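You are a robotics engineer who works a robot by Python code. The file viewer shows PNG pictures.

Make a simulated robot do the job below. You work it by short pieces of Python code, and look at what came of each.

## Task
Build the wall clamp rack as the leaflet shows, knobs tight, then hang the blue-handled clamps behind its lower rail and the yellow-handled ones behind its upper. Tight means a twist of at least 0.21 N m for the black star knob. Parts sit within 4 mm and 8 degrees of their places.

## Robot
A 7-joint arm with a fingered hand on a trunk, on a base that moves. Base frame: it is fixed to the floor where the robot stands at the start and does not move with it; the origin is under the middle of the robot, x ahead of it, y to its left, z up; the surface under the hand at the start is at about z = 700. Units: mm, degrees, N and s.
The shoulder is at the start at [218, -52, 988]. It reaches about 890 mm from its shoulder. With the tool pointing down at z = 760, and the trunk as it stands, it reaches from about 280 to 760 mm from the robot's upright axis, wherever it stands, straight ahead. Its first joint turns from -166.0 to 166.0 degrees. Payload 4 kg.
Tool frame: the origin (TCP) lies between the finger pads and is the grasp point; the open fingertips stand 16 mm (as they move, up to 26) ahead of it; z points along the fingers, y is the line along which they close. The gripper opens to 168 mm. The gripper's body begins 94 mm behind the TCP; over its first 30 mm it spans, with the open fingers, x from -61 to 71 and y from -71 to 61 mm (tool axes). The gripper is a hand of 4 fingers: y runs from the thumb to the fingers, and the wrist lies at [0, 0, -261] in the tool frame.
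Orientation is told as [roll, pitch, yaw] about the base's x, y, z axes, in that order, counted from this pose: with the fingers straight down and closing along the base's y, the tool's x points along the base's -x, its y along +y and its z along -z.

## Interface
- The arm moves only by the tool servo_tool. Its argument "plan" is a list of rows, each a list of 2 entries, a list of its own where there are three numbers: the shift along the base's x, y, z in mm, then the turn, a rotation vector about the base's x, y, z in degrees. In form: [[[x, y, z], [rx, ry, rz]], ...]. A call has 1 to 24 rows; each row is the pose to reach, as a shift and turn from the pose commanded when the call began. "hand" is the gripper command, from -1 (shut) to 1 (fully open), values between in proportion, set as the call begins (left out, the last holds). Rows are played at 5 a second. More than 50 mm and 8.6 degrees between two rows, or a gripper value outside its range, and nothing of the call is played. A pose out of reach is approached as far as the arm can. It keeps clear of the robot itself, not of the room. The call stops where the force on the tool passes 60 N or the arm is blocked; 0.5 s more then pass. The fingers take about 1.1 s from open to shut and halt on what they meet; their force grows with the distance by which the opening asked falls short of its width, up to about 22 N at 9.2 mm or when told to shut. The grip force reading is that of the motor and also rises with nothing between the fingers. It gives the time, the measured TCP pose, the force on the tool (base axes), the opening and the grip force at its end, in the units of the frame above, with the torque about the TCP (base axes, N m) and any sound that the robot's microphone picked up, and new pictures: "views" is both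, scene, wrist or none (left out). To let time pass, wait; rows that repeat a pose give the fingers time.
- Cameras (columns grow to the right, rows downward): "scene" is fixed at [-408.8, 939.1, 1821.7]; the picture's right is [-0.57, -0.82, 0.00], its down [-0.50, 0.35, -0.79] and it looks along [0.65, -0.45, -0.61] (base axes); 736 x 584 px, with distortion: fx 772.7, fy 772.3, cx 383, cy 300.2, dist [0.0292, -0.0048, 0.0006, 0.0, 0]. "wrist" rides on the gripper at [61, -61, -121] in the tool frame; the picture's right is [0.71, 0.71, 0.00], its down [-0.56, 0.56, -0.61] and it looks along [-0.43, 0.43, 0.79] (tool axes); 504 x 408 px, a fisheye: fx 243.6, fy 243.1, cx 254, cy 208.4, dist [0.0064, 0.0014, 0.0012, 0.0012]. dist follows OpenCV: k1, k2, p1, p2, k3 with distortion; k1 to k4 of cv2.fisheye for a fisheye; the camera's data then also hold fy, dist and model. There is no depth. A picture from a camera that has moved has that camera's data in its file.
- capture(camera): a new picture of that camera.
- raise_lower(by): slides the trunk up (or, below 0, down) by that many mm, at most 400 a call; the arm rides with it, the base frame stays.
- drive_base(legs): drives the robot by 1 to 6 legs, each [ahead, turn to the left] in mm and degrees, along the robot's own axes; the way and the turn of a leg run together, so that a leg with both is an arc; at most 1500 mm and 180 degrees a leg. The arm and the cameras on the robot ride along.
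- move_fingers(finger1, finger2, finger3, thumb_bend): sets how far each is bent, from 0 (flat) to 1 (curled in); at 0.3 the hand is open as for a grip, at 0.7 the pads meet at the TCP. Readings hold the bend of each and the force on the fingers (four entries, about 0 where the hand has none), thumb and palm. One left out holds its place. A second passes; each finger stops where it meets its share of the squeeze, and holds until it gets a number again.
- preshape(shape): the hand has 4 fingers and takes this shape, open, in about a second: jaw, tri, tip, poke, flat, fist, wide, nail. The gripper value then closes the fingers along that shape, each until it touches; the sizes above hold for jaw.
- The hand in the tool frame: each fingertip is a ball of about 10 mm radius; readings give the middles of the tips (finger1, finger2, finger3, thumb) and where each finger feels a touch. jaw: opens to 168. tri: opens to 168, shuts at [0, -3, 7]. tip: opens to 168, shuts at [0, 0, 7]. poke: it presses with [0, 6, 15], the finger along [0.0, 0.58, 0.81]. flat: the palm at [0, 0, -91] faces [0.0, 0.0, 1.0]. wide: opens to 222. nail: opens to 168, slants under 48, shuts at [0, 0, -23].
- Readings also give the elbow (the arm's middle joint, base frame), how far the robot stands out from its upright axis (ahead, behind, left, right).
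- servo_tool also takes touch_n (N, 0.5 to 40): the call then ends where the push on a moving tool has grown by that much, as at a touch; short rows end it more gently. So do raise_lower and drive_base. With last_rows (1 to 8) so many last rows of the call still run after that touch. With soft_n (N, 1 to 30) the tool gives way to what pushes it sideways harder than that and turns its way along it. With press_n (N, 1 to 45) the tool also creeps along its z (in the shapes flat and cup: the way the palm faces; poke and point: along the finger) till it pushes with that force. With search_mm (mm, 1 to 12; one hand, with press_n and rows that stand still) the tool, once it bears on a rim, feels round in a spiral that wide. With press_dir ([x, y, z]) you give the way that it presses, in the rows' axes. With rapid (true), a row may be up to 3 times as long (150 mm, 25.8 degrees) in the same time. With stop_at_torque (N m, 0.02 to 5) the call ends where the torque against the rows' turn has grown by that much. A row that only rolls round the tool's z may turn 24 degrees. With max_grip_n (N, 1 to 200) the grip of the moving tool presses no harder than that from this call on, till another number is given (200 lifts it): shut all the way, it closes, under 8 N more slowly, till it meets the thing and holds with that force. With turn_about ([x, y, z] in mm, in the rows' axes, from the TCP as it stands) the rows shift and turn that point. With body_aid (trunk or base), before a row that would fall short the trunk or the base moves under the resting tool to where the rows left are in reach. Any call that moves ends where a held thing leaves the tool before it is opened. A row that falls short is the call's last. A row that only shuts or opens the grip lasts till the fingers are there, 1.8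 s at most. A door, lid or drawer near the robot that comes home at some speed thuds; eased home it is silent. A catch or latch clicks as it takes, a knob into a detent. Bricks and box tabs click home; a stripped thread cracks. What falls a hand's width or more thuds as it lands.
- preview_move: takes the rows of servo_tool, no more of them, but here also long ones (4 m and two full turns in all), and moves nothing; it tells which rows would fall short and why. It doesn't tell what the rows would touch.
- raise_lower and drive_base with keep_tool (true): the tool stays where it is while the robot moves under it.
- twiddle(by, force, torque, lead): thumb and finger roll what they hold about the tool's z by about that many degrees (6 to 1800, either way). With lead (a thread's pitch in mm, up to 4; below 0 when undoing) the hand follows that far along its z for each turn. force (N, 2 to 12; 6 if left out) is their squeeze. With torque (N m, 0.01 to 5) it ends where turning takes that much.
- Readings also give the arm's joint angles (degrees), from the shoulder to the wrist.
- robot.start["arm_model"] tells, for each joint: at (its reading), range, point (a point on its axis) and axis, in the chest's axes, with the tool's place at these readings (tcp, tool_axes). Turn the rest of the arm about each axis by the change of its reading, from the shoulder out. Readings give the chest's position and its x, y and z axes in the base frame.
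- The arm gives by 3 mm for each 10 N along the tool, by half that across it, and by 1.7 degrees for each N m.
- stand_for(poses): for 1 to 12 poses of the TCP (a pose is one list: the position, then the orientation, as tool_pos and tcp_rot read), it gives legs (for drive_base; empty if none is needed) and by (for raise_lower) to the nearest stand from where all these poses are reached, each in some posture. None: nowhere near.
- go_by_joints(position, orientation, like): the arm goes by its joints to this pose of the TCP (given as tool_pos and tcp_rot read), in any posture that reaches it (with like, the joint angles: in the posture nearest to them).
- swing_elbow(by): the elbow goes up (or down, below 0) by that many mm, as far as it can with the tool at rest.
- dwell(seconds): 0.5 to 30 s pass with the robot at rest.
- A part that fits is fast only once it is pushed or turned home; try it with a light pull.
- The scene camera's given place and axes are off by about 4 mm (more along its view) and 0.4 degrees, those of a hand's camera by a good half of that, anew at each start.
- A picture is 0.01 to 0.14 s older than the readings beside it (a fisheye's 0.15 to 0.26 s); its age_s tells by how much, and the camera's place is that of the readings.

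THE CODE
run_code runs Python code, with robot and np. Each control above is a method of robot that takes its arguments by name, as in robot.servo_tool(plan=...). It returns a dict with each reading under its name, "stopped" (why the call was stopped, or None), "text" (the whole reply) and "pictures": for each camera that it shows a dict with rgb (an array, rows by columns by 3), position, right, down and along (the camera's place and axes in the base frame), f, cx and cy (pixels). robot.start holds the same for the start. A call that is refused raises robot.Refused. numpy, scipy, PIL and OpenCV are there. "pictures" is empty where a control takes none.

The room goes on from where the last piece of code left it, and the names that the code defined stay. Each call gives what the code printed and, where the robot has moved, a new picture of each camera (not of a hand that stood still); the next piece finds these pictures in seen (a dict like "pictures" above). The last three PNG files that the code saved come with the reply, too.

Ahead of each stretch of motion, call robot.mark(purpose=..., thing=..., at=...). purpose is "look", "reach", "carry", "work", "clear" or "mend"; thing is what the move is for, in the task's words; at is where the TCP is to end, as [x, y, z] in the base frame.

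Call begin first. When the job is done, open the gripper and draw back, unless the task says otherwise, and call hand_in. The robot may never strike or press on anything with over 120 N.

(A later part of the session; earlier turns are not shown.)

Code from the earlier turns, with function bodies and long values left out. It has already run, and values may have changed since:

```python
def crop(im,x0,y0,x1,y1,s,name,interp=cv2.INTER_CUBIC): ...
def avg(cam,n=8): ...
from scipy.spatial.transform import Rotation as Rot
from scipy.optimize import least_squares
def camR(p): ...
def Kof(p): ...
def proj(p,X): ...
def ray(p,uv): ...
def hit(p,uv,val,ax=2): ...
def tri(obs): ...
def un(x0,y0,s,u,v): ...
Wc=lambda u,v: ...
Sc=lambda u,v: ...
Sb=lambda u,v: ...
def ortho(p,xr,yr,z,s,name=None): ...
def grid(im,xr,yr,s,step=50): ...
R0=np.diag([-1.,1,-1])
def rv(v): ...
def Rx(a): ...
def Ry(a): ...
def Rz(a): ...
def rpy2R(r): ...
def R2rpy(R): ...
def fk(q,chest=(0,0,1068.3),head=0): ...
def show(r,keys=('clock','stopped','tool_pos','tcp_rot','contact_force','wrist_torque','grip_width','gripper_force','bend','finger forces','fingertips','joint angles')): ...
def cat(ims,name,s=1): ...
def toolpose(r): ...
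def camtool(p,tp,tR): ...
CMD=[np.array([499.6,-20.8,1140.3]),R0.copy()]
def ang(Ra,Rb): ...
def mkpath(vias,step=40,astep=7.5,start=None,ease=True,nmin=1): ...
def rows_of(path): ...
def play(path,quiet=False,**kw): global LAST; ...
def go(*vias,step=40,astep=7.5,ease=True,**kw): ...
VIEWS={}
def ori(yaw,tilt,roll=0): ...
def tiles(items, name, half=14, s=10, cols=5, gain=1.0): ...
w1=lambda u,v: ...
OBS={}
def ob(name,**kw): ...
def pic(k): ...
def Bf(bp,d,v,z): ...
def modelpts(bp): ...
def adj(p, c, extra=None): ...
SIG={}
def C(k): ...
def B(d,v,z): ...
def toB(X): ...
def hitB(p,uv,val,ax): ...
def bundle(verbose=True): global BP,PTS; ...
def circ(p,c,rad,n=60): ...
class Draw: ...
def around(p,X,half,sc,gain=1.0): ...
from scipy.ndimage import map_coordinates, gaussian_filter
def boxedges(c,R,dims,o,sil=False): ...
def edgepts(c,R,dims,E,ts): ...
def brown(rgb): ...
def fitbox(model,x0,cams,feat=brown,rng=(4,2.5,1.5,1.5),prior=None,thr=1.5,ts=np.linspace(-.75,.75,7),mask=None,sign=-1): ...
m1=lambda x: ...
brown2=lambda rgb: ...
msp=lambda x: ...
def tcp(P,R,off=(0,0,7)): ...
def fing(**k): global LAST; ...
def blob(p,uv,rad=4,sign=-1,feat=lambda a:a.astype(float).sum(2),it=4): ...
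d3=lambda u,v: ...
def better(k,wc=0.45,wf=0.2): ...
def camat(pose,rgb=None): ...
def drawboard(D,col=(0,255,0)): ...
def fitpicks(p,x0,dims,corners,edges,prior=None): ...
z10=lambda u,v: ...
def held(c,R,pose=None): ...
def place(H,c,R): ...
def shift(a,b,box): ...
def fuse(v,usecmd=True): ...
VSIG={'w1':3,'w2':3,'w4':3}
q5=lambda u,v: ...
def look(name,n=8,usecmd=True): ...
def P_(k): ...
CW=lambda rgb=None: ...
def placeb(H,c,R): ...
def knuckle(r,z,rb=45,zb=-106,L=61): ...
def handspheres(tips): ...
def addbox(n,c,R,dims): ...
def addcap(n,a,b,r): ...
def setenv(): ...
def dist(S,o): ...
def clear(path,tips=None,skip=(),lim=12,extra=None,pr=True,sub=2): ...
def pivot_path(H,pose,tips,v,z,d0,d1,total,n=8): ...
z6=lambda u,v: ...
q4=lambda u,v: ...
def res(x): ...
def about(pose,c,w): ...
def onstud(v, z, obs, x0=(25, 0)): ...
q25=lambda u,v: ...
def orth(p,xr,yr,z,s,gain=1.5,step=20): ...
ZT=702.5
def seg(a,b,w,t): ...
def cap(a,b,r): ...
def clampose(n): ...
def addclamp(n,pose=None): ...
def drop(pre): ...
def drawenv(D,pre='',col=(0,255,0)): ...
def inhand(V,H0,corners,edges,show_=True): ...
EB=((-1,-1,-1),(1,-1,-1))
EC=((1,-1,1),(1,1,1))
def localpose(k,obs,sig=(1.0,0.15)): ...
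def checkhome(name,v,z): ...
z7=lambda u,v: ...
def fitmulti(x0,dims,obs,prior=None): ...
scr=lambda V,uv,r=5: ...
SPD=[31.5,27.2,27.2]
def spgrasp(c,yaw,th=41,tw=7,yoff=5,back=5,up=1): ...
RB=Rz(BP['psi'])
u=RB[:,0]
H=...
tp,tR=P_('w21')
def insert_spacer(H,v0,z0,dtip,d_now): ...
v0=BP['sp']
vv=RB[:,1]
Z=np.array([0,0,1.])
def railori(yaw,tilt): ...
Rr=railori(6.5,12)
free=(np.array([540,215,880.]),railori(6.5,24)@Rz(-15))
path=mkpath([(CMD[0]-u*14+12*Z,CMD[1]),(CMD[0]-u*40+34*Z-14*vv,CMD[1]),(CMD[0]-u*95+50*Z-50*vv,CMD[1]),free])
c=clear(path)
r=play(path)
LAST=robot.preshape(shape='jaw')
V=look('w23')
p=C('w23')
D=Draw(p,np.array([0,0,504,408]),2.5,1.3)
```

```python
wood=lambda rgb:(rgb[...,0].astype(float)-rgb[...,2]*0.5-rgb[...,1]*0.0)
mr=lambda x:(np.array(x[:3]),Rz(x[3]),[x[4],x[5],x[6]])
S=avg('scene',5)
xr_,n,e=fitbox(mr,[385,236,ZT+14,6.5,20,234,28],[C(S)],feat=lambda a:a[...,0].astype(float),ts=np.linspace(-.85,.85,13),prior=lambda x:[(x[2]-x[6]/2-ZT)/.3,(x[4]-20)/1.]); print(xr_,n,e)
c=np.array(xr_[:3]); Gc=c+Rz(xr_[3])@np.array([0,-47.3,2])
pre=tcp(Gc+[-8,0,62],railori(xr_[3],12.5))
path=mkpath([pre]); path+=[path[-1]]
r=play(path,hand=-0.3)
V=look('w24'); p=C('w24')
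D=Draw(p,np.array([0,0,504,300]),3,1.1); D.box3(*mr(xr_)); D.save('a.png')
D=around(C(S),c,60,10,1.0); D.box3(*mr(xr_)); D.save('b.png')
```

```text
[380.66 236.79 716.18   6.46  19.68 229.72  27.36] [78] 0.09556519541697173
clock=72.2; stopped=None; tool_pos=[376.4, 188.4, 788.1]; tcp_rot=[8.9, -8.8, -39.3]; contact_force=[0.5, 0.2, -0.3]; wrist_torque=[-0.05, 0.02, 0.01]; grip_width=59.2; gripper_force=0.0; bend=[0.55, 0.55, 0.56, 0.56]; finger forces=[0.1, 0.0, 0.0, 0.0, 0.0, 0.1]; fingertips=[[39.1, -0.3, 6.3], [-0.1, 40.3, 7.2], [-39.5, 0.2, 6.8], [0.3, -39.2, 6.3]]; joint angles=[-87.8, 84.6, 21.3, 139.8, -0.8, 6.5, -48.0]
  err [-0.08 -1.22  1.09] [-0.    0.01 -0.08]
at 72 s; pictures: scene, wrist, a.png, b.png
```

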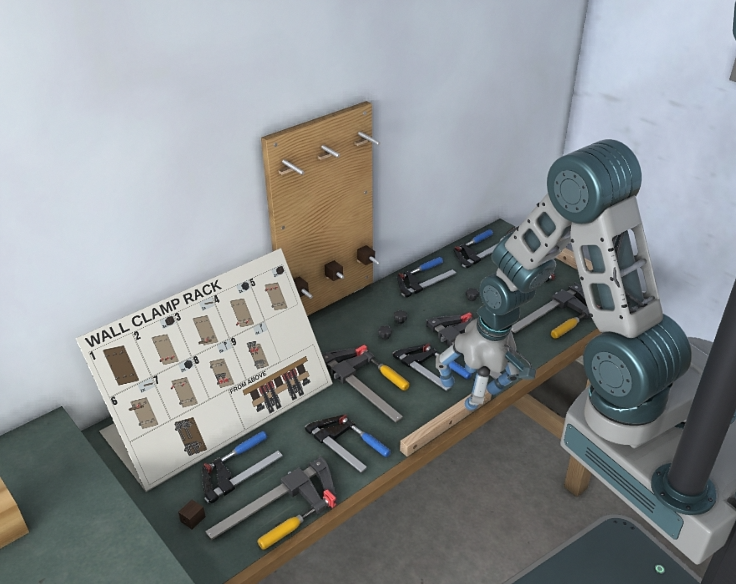

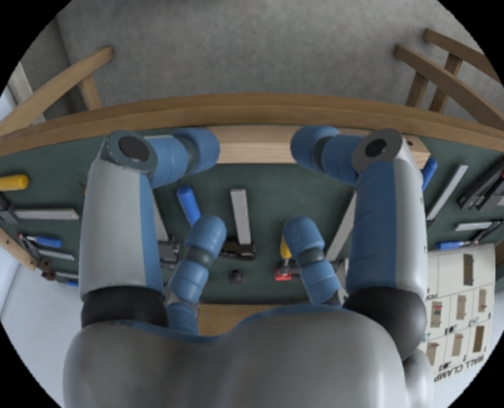

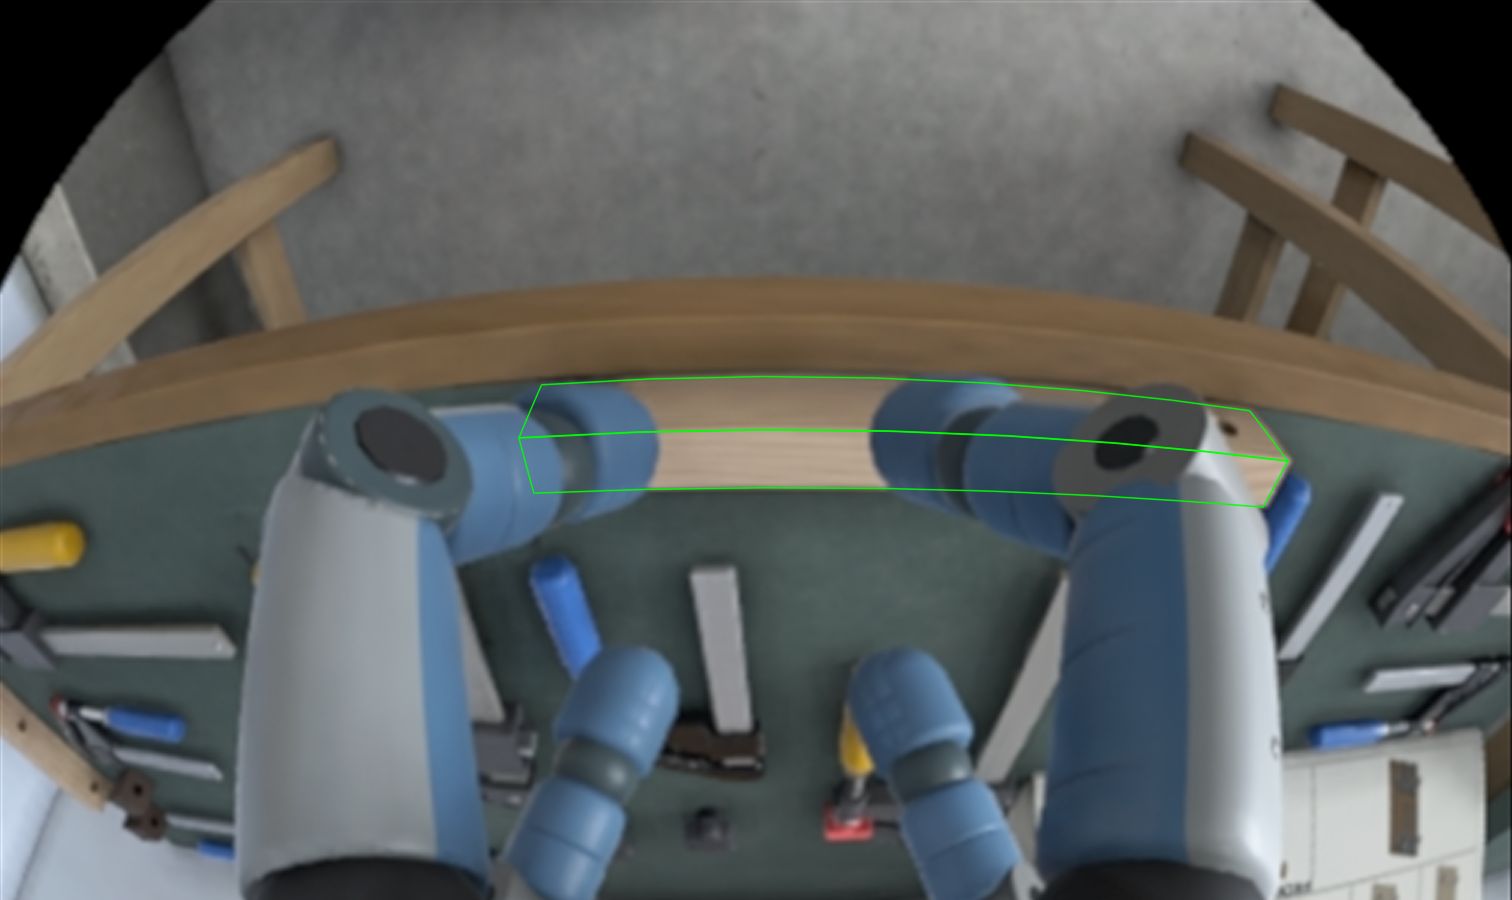

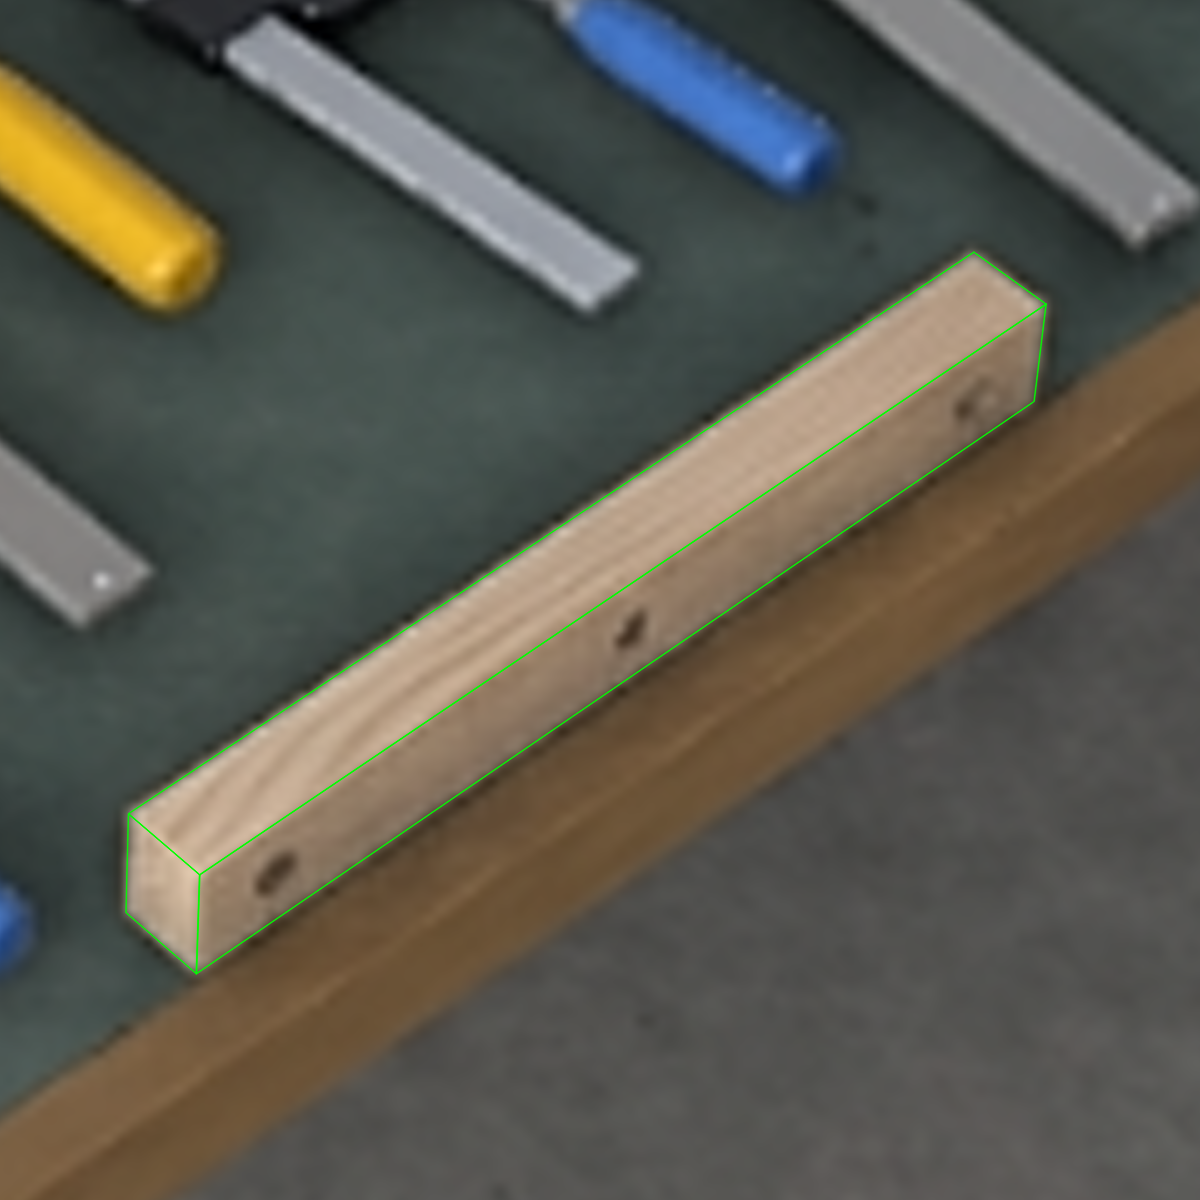

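```python
RD=[20,230,28]; RAc=np.array([380.9,236.9,ZT+14]); RAy=6.46
G=tcp(RAc+Rz(RAy)@np.array([0,-47.3,4]),railori(RAy,12.5))
clear([G],skip=('RA',))
path=mkpath([G],step=30); r=play(path)
r=play([G]*3,hand=-1); print(r.get('touch'))
V=look('w25'); p=C('w25')
D=Draw(p,np.array([60,80,504,280]),3.4,1.1); D.box3(RAc,Rz(RAy),RD); D.save('a.png')
S=avg('scene',5); D=around(C(S),RAc,60,9,1.0); D.box3(RAc,Rz(RAy),RD); D.save('b.png')
```

```text
clear {'table': (4.2, 'f1t', 0)}
clock=73.4; stopped=None; tool_pos=[385.0, 188.5, 728.5]; tcp_rot=[8.9, -8.8, -39.3]; contact_force=[-0.4, 0.1, 0.3]; wrist_torque=[0.0, 0.01, 0.0]; grip_width=56.7; gripper_force=0.2; bend=[0.56, 0.56, 0.56, 0.56]; finger forces=[0.1, 0.0, 0.0, 0.0, 0.1, 0.0]; fingertips=[[38.8, -0.4, 7.4], [-0.1, 38.9, 6.6], [-39.2, 0.0, 7.6], [0.3, -39.2, 6.3]]; joint angles=[-91.3, 88.1, 36.4, 132.9, -0.8, -1.6, -48.2]
  err [ 0.28 -1.23  1.17] [-0.    0.01 -0.07]
clock=75.1; stopped=None; tool_pos=[384.7, 188.6, 728.4]; tcp_rot=[8.9, -8.8, -39.3]; contact_force=[0.9, -0.1, 0.2]; wrist_torque=[0.04, -0.02, 0.02]; grip_width=30.4; gripper_force=22.1; bend=[0.64, 0.63, 0.63, 0.63]; finger forces=[19.5, 20.5, 19.2, 0.1, 20.2, 0.0]; fingertips=[[22.3, -0.2, 5.8], [-0.5, 24.1, 5.3], [-24.7, 0.1, 6.0], [0.2, -21.4, 5.7]]; joint angles=[-91.3, 88.2, 36.4, 132.9, -0.8, -1.7, -48.2]
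  err [-0.02 -1.13  1.07] [-0.    0.01 -0.07]
[[17.7, 3.9, 7.1], [4.3, 19.2, 5.3], [-20.3, -3.6, 4.7], [-4.0, -17.0, 6.2]]
at 75 s; pictures: scene, wrist, a.png, b.png
```

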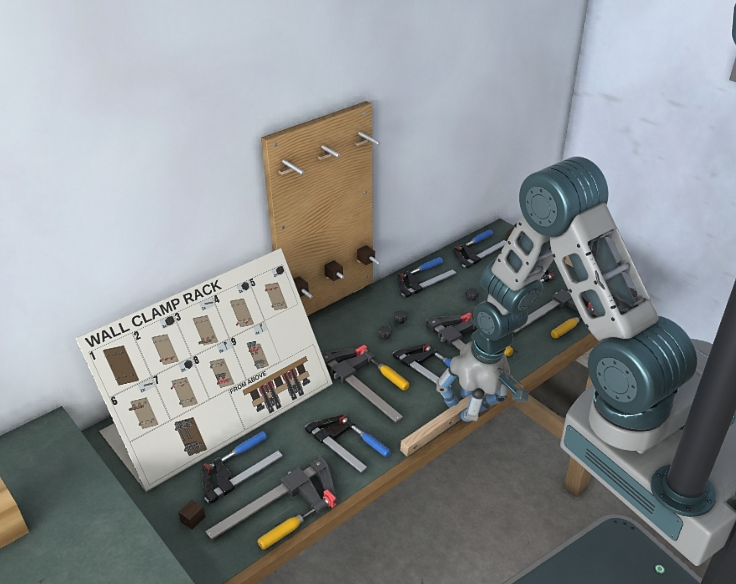

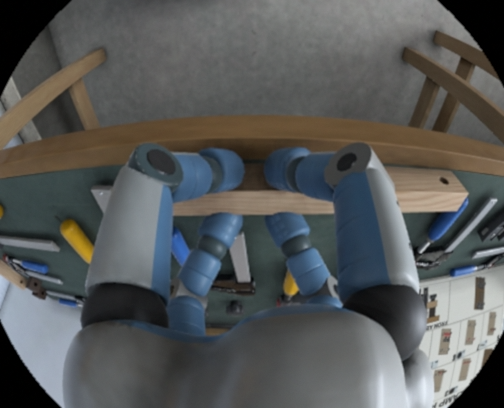

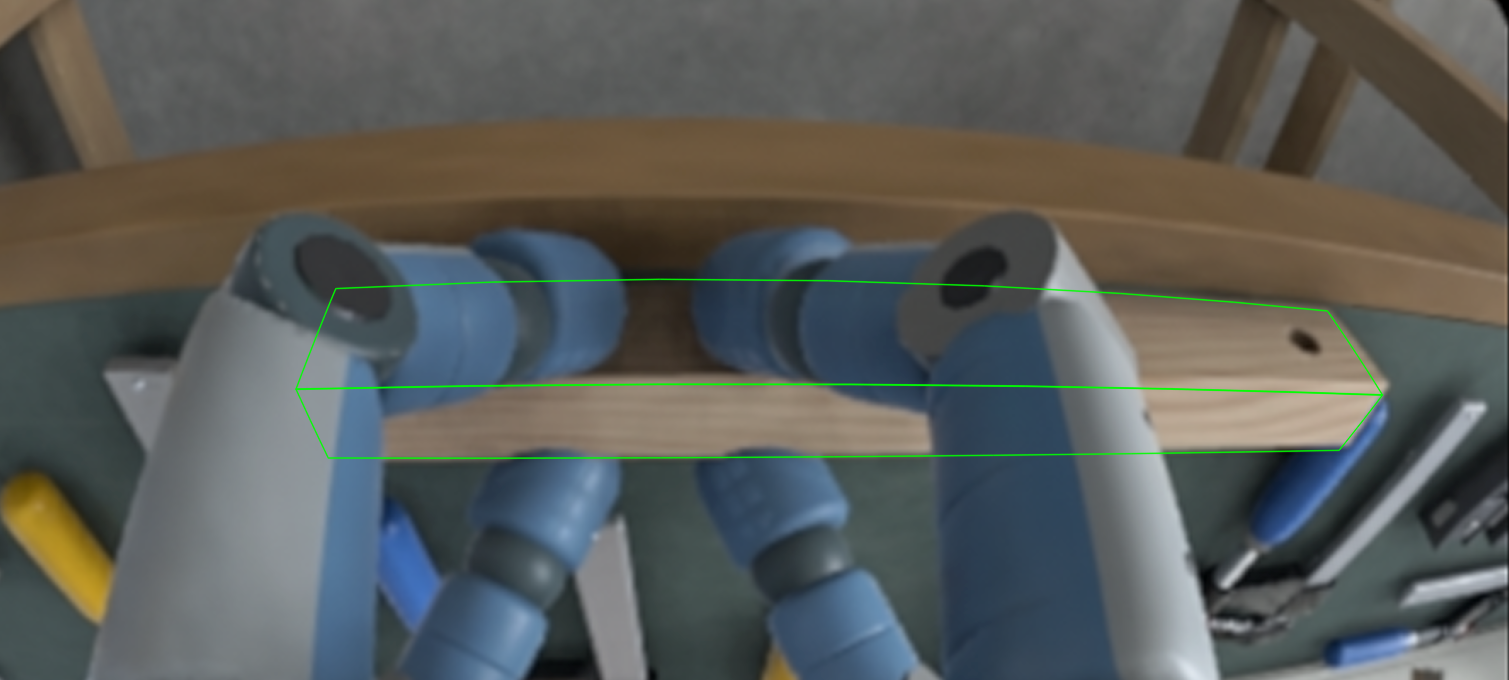

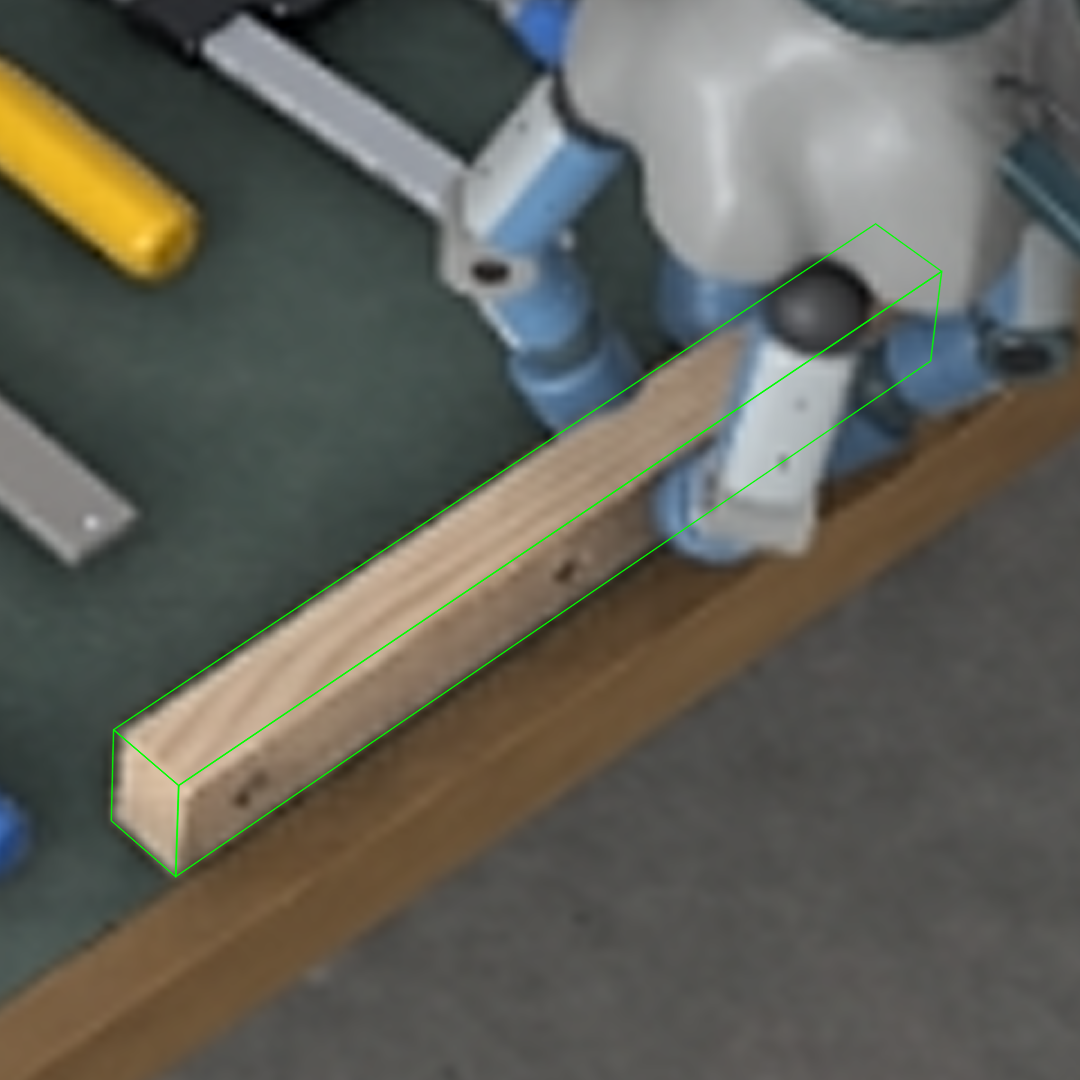

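```python
HR=held(RAc,Rz(RAy),V['pose']); drop('RA')
end=place(HR,B(82,0,BP['zl']),RB)
robot.mark(purpose='carry',thing='lower rail to the lower studs',at=end[0].tolist())
path=mkpath([(CMD[0]+[5,0,45],CMD[1]),place(HR,B(300,0,812),RB),place(HR,B(130,0,BP['zl']),RB),end]); path=[(CMD[0]+[0,0,5],CMD[1])]+path+[path[-1]]*2
def boxspheres(H,dims,r=7):
    g=[np.linspace(-d/2+r,d/2-r,max(2,int(d/10))) for d in dims]; P=np.array(np.meshgrid(*g)).reshape(3,-1).T
    return np.c_[P@H[1].T+H[0],np.full(len(P),r)]
clear(path[2:],extra=boxspheres(HR,RD)); print(robot.preview_move(plan=rows_of(path))['text'][:60])
r=play(path); print(r.get('touch'),r.get('mean force'))
V=look('w26'); p=C('w26'); tp,tR=P_('w26')
D=Draw(p,np.array([60,80,504,280]),3.4,1.1); D.box3(tp+tR@HR[0],tR@HR[1],RD); drawboard(D,(255,0,255)); D.save('a.png')
S=avg('scene',5); D=around(C(S),B(60,0,BP['zl']),60,10,1.0); D.box3(tp+tR@HR[0],tR@HR[1],RD); D.save('b.png')
```

```text
clear {'studLR': (11.3, 'held', 12), 'studLL': (11.3, 'held', 12)}
every row is in reach
fingertips at the last pose, as now be
clock=78.3; stopped=None; tool_pos=[741.5, 177.2, 835.1]; tcp_rot=[8.7, -8.6, -39.1]; contact_force=[-0.4, -0.4, -0.8]; wrist_torque=[0.0, 0.0, -0.01]; grip_width=30.5; gripper_force=22.4; bend=[0.64, 0.64, 0.63, 0.63]; finger forces=[22.5, 23.8, 23.1, 0.0, 24.3, 0.0]; fingertips=[[22.3, -0.2, 5.8], [-0.5, 24.1, 5.3], [-24.0, -0.6, 4.8], [0.2, -21.4, 5.7]]; joint angles=[-46.5, 40.9, 57.9, 57.3, -0.2, 52.7, -45.6]
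  err [-1.37 -1.17  2.19] [-0.07  0.25  0.1 ]
[[18.5, 4.4, 6.5], [3.6, 19.1, 6.3], [-19.6, -4.3, 5.3], [-4.1, -16.5, 6.9]] [0.73, 0.39, -0.52]
at 78 s; pictures: scene, wrist, a.png, b.png
```

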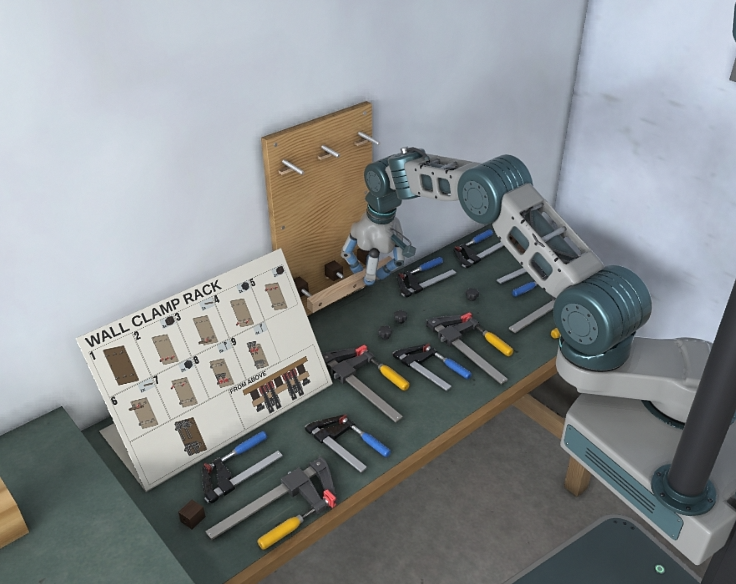

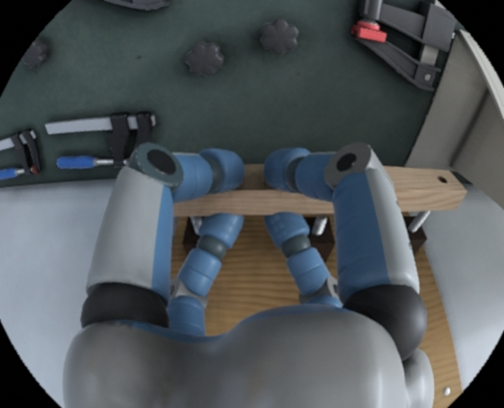

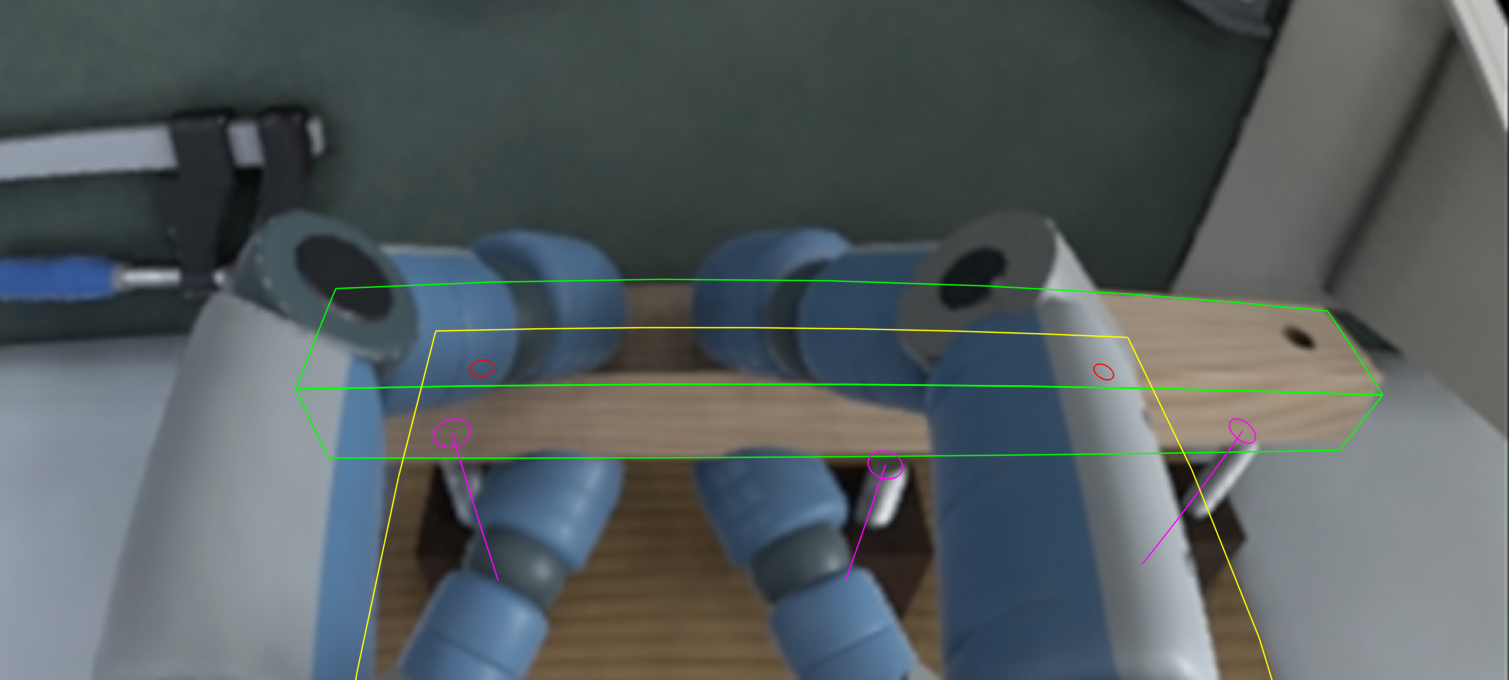

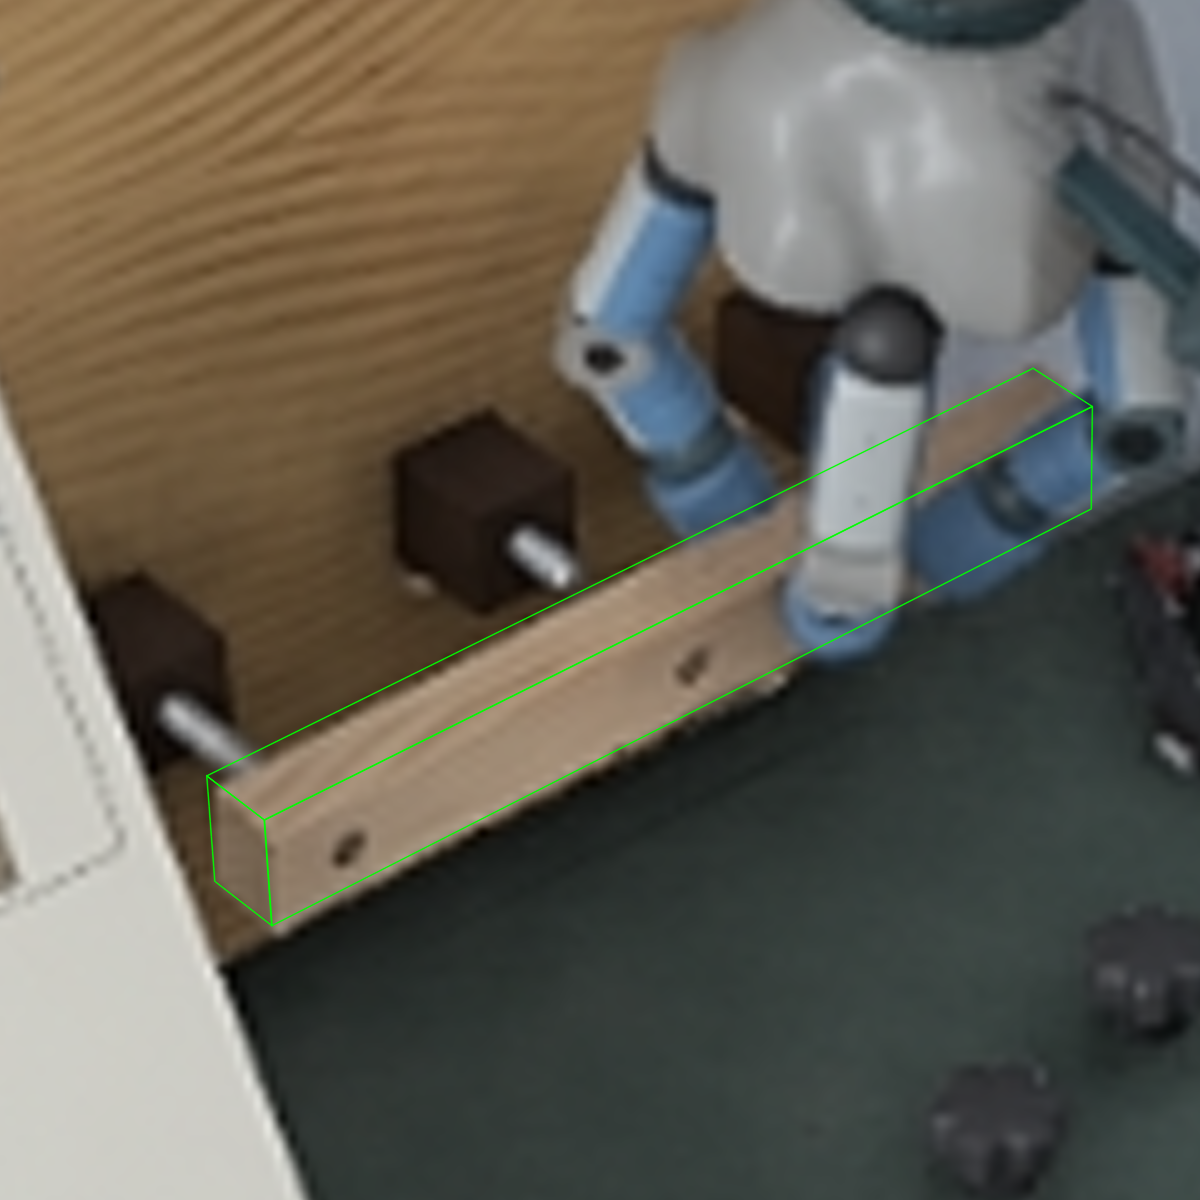

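```python
def edgefit(x0,dims,specs,pts=(),prior=None,rng=(4,2.5,1.5,1.5),freelen=False):
    # specs: (cam, a, b, ts, sigma) ; pts: (cam, local point, uv, sigma)
    c,R=x0; h=np.array(dims)/2.; F={}
    for cam,*_ in specs:
        if id(cam) not in F: F[id(cam)]=[gaussian_filter(cam['rgb'][...,i].astype(float),0.5) for i in range(3)]
    for rg in rng:
        data=[]
        for cam,a,b,ts,sg in specs:
            a=np.array(a)*h; b=np.array(b)*h; L=a+np.outer(ts,b-a); P=c+L@R.T; T=R@(b-a)/np.linalg.norm(b-a)
            uv=proj(cam,P); t=proj(cam,P+T*.5)-uv; t/=np.linalg.norm(t,axis=1)[:,None]; n=np.stack([-t[:,1],t[:,0]],1)
            ss=np.arange(-rg-.5,rg+.51,.1); g=0
            for f in F[id(cam)]:
                val=np.mean([map_coordinates(f,[(uv[:,None]+n[:,None]*ss[None,:,None]+t[:,None]*k)[...,1],(uv[:,None]+n[:,None]*ss[None,:,None]+t[:,None]*k)[...,0]],order=3,mode='nearest') for k in(-1,0,1)],0)
                g=g+(val[:,10:]-val[:,:-10])**2
            i=g.argmax(1); ok=(i>0)&(i<g.shape[1]-1)&(g.max(1)>12)
            data.append((cam,L[ok],(uv+n*ss[5:-5][i][:,None])[ok],n[ok],sg))
        def res(x):
            Rn=rv(x[3:6])@R; out=[((proj(cam,x[:3]+L@Rn.T)-q)*n).sum(1)/sg for cam,L,q,n,sg in data if len(L)]
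            out+=[(proj(cam,x[:3]+Rn@np.array(l))[0]-uv)/sg for cam,l,uv,sg in pts]
            if prior: out.append(np.atleast_1d(prior(x[:3],Rn)))
            return np.concatenate(out)
        s=least_squares(res,np.r_[c,0,0,0],loss='soft_l1'); c=s.x[:3]; R=rv(s.x[3:])@R
    print('n',[len(d[1]) for d in data],'mean res',[round(float(np.mean(((proj(cam,c+L@R.T)-q)*n).sum(1))),2) for cam,L,q,n,sg in data if len(L)],'pts',[(proj(cam,c+R@np.array(l))[0]-uv).round(2).tolist() for cam,l,uv,sg in pts])
    return c,R
D=Draw(C('w26'),np.array([170,150,480,270]),5,1.2); D.save('a.png')
D3=Draw(C('w26'),np.array([380,0,504,408]),3,1.2); drawboard(D3); D3.save('b.png')
```

```text
at 78 s; pictures: a.png, b.png
```

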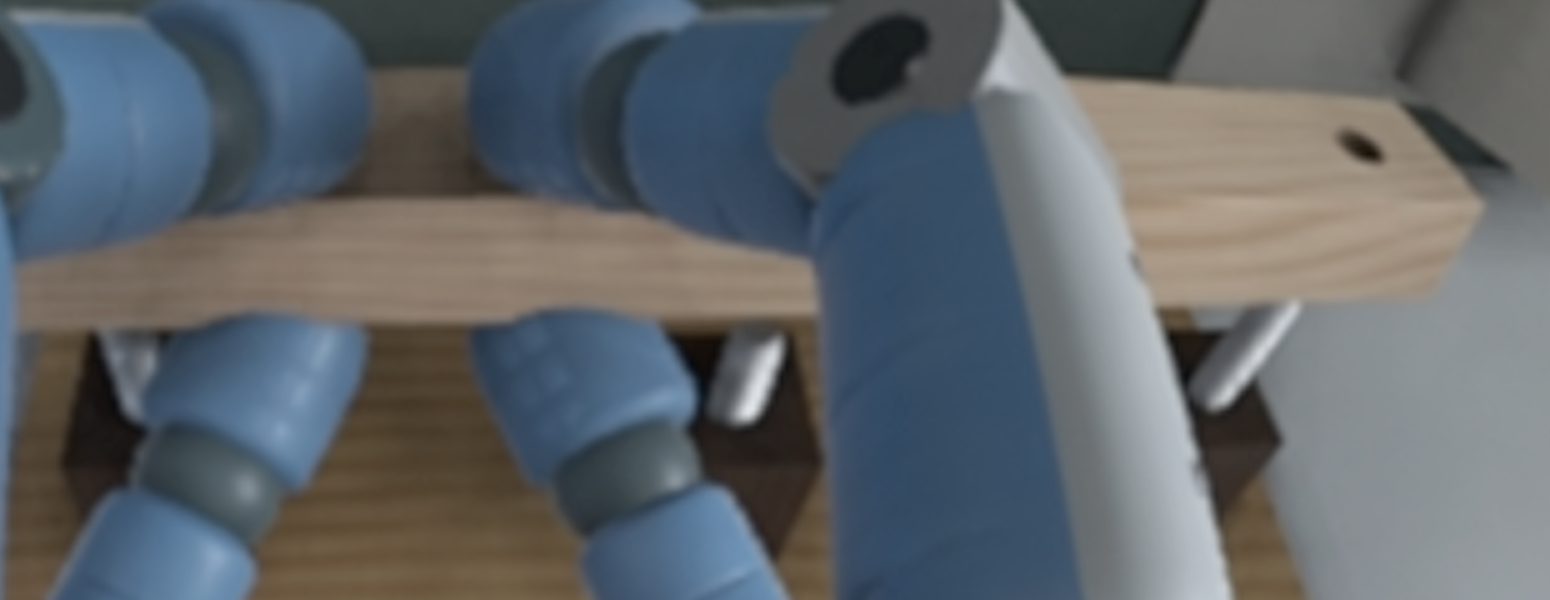

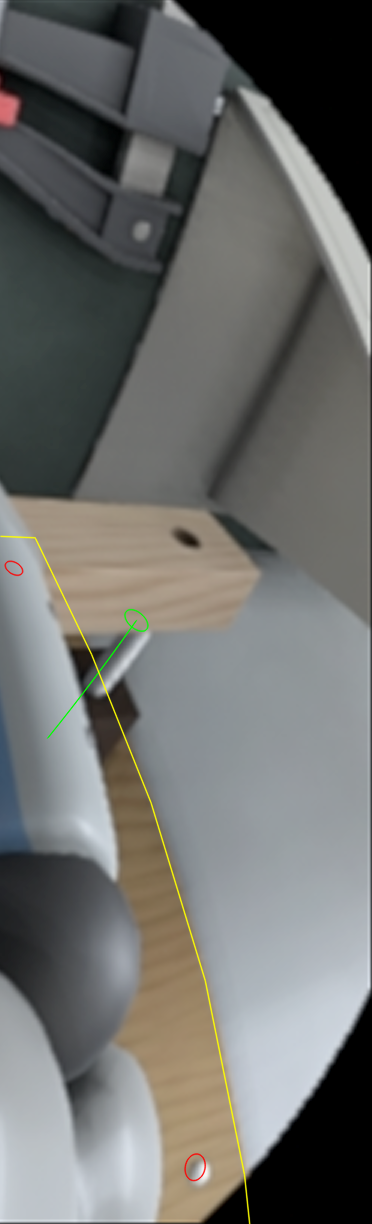

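```python
zl=BP['zl']; sp=BP['sp']
PTS.update(eLL=B(31.5,sp,zl),eLM=B(31.5,0,zl),eLR=B(31.5,-sp,zl),cLL=B(31.5,sp+13.6,zl+12.6),cLM=B(31.5,13.6,zl+12.6),cLR=B(31.5,-sp-13.6,zl+12.6))
o26={'eLL':D.px(1212,393),'eLM':D.px(736,405),'eLR':D.px(140,403),'cLL':D.px(1283,440),'cLM':D.px(820,462),'cLR':D.px(63,465),'scrML':D3.px(198,1171),'rivL':D3.px(141,231)}
print(proj(C('w26'),[PTS[n] for n in o26])-np.array(list(o26.values())))
tp,tR=localpose('w26',o26,sig=(1.2,0.2)); print('real-cmd',tp-CMD[0],np.degrees(Rot.from_matrix(tR@CMD[1].T).as_rotvec()))
p=C('w26'); ps=C(S); ls=np.linspace
T=lambda a,b,n=5:ls((a+115)/230,(b+115)/230,n)
FB=((-1,-1,-1),(-1,1,-1)); FT=((-1,-1,1),(-1,1,1)); BT=((1,-1,1),(1,1,1))
specs=[(p,*FB,T(-51,-43,3),.3),(p,*FB,T(60,108),.3),(p,*FT,T(-56,-36),.3),(p,*FT,T(45,108),.6),(p,*BT,T(-104,-92,3),.3),(p,*BT,T(-51,-43,3),.3),(p,*BT,T(-2,8,3),.3),(p,*BT,T(75,110),.3),
 (p,(-1,1,-1),(-1,1,1),ls(.15,.85,5),.3),(p,(-1,1,1),(1,1,1),ls(.2,.8,4),.3),
 (ps,*BT,T(5,95,10),.3),(ps,*BT,T(-110,-92,3),.3),(ps,*FB,T(-5,105,10),.3),(ps,(1,1,-1),(1,1,1),ls(.2,.8,3),.4),(ps,(1,1,-1),(-1,1,-1),ls(.2,.8,3),.4)]
pts=[(p,(-10,sp,0),D.px(1362,146),.3)]
for nm,sp_ in(('wrist',specs[:10]),('both',specs)):
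    c,R=edgefit((tp+tR@HR[0]+[-1,0,-1],tR@HR[1]@Ry(-5)),RD,sp_,pts)
    print(nm,toB(c)-[0,0,zl],np.degrees(Rot.from_matrix(RB.T@R).as_rotvec()),'back holes',[(toB(c+R@[10,v,0])-[0,v,zl]).round(1).tolist() for v in(-sp,0,sp)])
D=Draw(p,np.array([170,150,480,270]),5,1.2); D.box3(c,R,RD); drawboard(D,(255,0,255)); D.save('a.png')
D=around(ps,B(60,0,BP['zl']),60,10,1.0); D.box3(c,R,RD); drawboard(D,(255,0,255))
for v in(0,sp): D.ring(c+R@[-10,v,0],R[:,0],4.5,(255,0,0))
D.save('b.png')
```

```text
[[-2.59 -0.71]
 [-1.74 -0.12]
 [ 2.2   0.77]
 [-1.42  0.3 ]
 [-0.14  0.93]
 [-0.73  1.04]
 [-1.08 -1.41]
 [-0.16 -0.63]]
local [ 2.08  0.11  0.29 -0.23  0.27  0.11] [-3.66 -1.46 -2.58 -0.98  5.08  0.12 -0.56  1.25  1.7   1.91 -2.8   0.72  0.57 -0.3   2.19 -2.03]
real-cmd [ 1.4  -1.14  0.7 ] [-0.32  0.51  0.09]
n [2, 5, 4, 3, 3, 3, 1, 5, 5, 4] mean res [-0.04, -0.0, -0.02, 0.39, -0.01, -0.0, 0.1, -0.16, 0.06, -0.19] pts [[-0.3, -0.21]]
wrist [80.7   2.42 -0.34] [-1.66 -6.78 -0.07] back holes [[71.0, 2.5, 3.6], [70.8, 2.4, 0.8], [70.5, 2.4, -1.9]]
n [1, 5, 4, 3, 3, 3, 0, 5, 5, 4, 10, 3, 10, 2, 2] mean res [-0.27, -0.08, -0.09, 0.4, -0.18, 0.14, -0.51, 0.01, 0.01, 0.45, 0.79, 0.53, 0.25, -0.41] pts [[0.17, -0.14]]
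both [79.97  4.82 -1.33] [-2.02 -6.22 -0.4 ] back holes [[70.9, 4.8, 3.1], [70.0, 4.8, -0.2], [69.2, 4.7, -3.5]]
at 78 s; pictures: a.png, b.png
```

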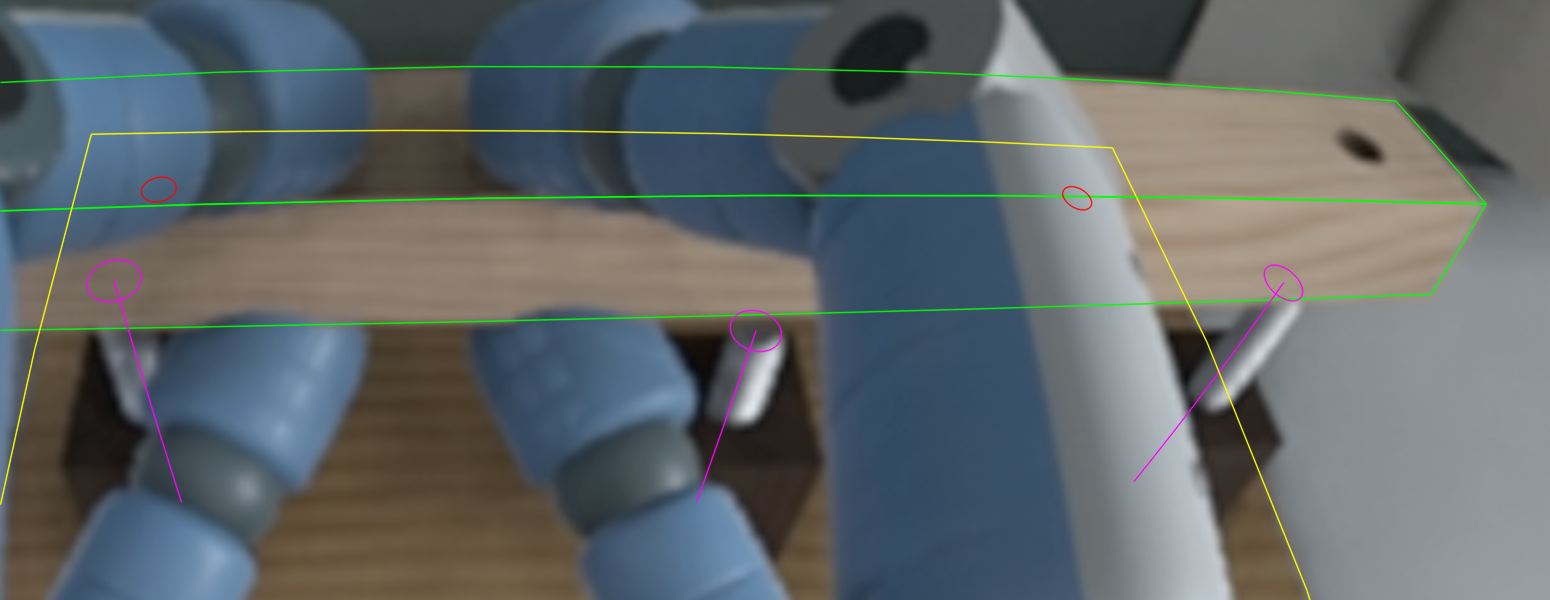

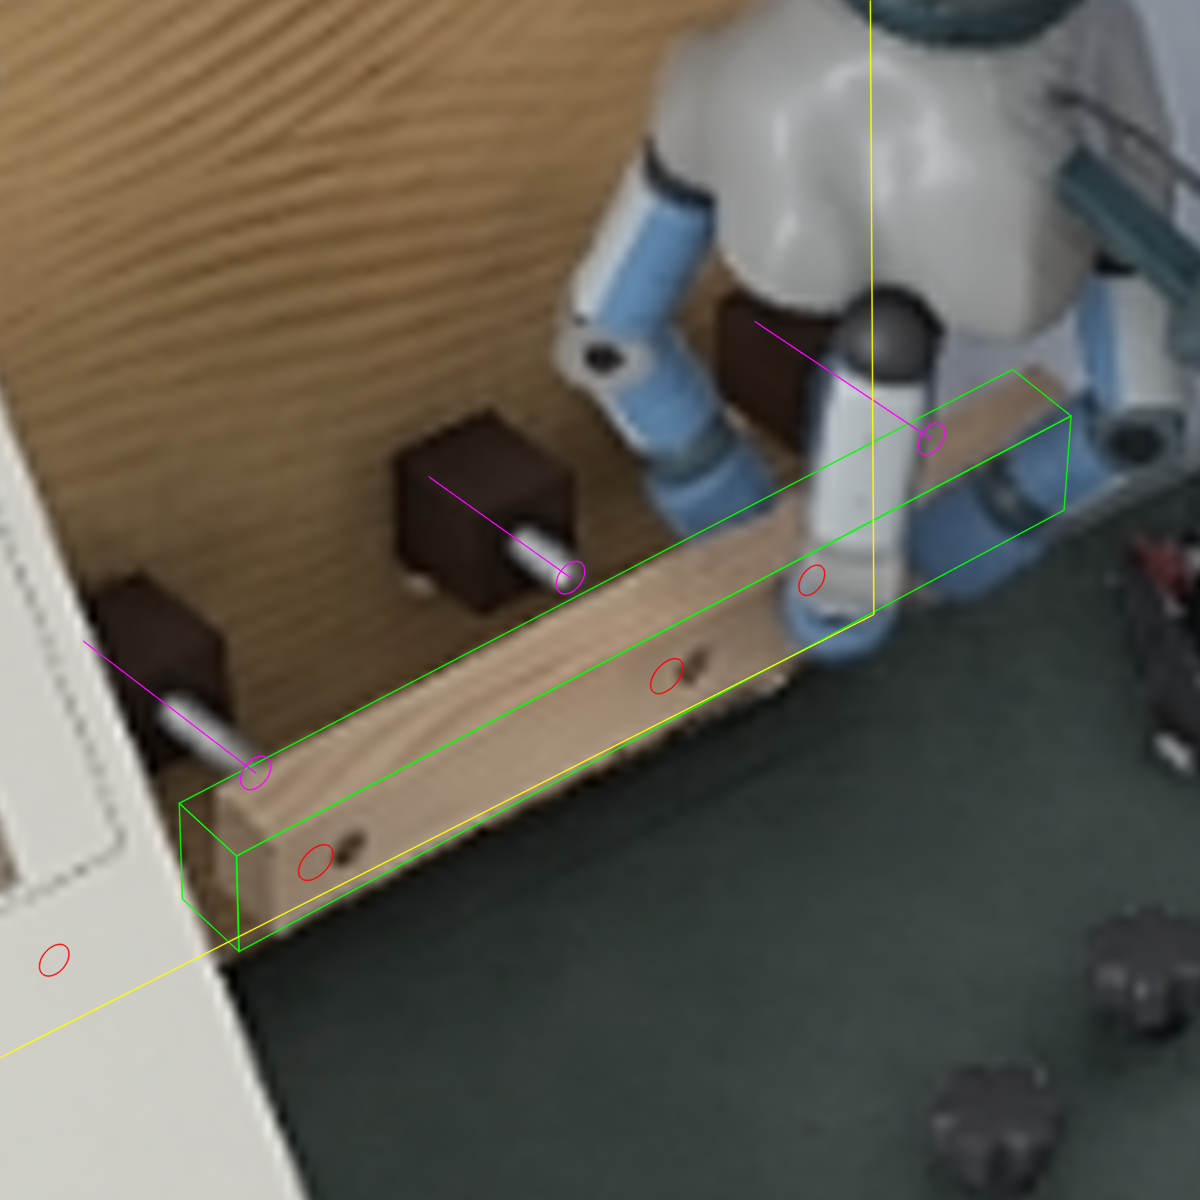

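```python
Dsc=D
del o26['eLR']
tp,tR=localpose('w26',o26,sig=(1.0,0.15)); print('real-cmd',tp-CMD[0]); p=C('w26')
specs=[(p,)+s[1:] if s[0]['model']=='fisheye' else s for s in specs]
specs+=[(ps,(1,-1,1),(-1,-1,1),ls(.1,.5,3),.4),(ps,*FT,T(5,105,10),.6)]
pts=[(p,(-10,sp,0),(170+1362/5,150+146/5),.3),(ps,(10,115,14),Dsc.px(215,789),.5),(ps,(-10,115,-14),Dsc.px(279,936),.5),(ps,(10,-115,14),Dsc.px(1033,364),.5)]
c,R=edgefit((B(82,-1.5,zl),RB@Rx(-1)@Ry(-6)),RD,specs,pts,rng=(2,1.5,1.2,1.2))
print(toB(c)-[0,0,zl],np.degrees(Rot.from_matrix(RB.T@R).as_rotvec()),'back holes',[(toB(c+R@[10,v,0])-[0,v,zl]).round(1).tolist() for v in(-sp,0,sp)])
D=Draw(p,np.array([170,150,480,270]),5,1.2); D.box3(c,R,RD); drawboard(D,(255,0,255)); D.save('a.png')
D=around(ps,B(60,0,BP['zl']),60,10,1.0); D.box3(c,R,RD); drawboard(D,(255,0,255))
for v in(0,sp): D.ring(c+R@[-10,v,0],R[:,0],4.5,(255,0,0))
D.save('b.png')
```

```text
local [ 1.1  -0.04  0.57 -0.28  0.19 -0.03] [-3.42 -1.44 -1.59 -0.81 -0.44  1.19  2.47  1.94 -0.15  0.99  0.23 -1.5   2.51 -1.35]
real-cmd [ 0.59 -1.65  1.12]
n [3, 5, 5, 4, 2, 3, 1, 5, 5, 4, 10, 3, 10, 3, 3, 3, 8] mean res [-0.0, -0.47, -0.1, 0.12, -0.39, -0.06, 0.0, 0.02, -0.03, -0.04, 0.4, 0.67, 0.43, -0.19, 0.13, -0.14, -0.1] pts [[-1.19, -0.59], [-0.12, -0.42], [-0.75, -0.23], [0.03, -0.46]]
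[81.87 -1.38  0.46] [-0.89 -6.81  0.59] back holes [[71.1, -1.3, 3.2], [71.9, -1.3, 1.6], [72.8, -1.3, 0.1]]
at 78 s; pictures: a.png, b.png
```

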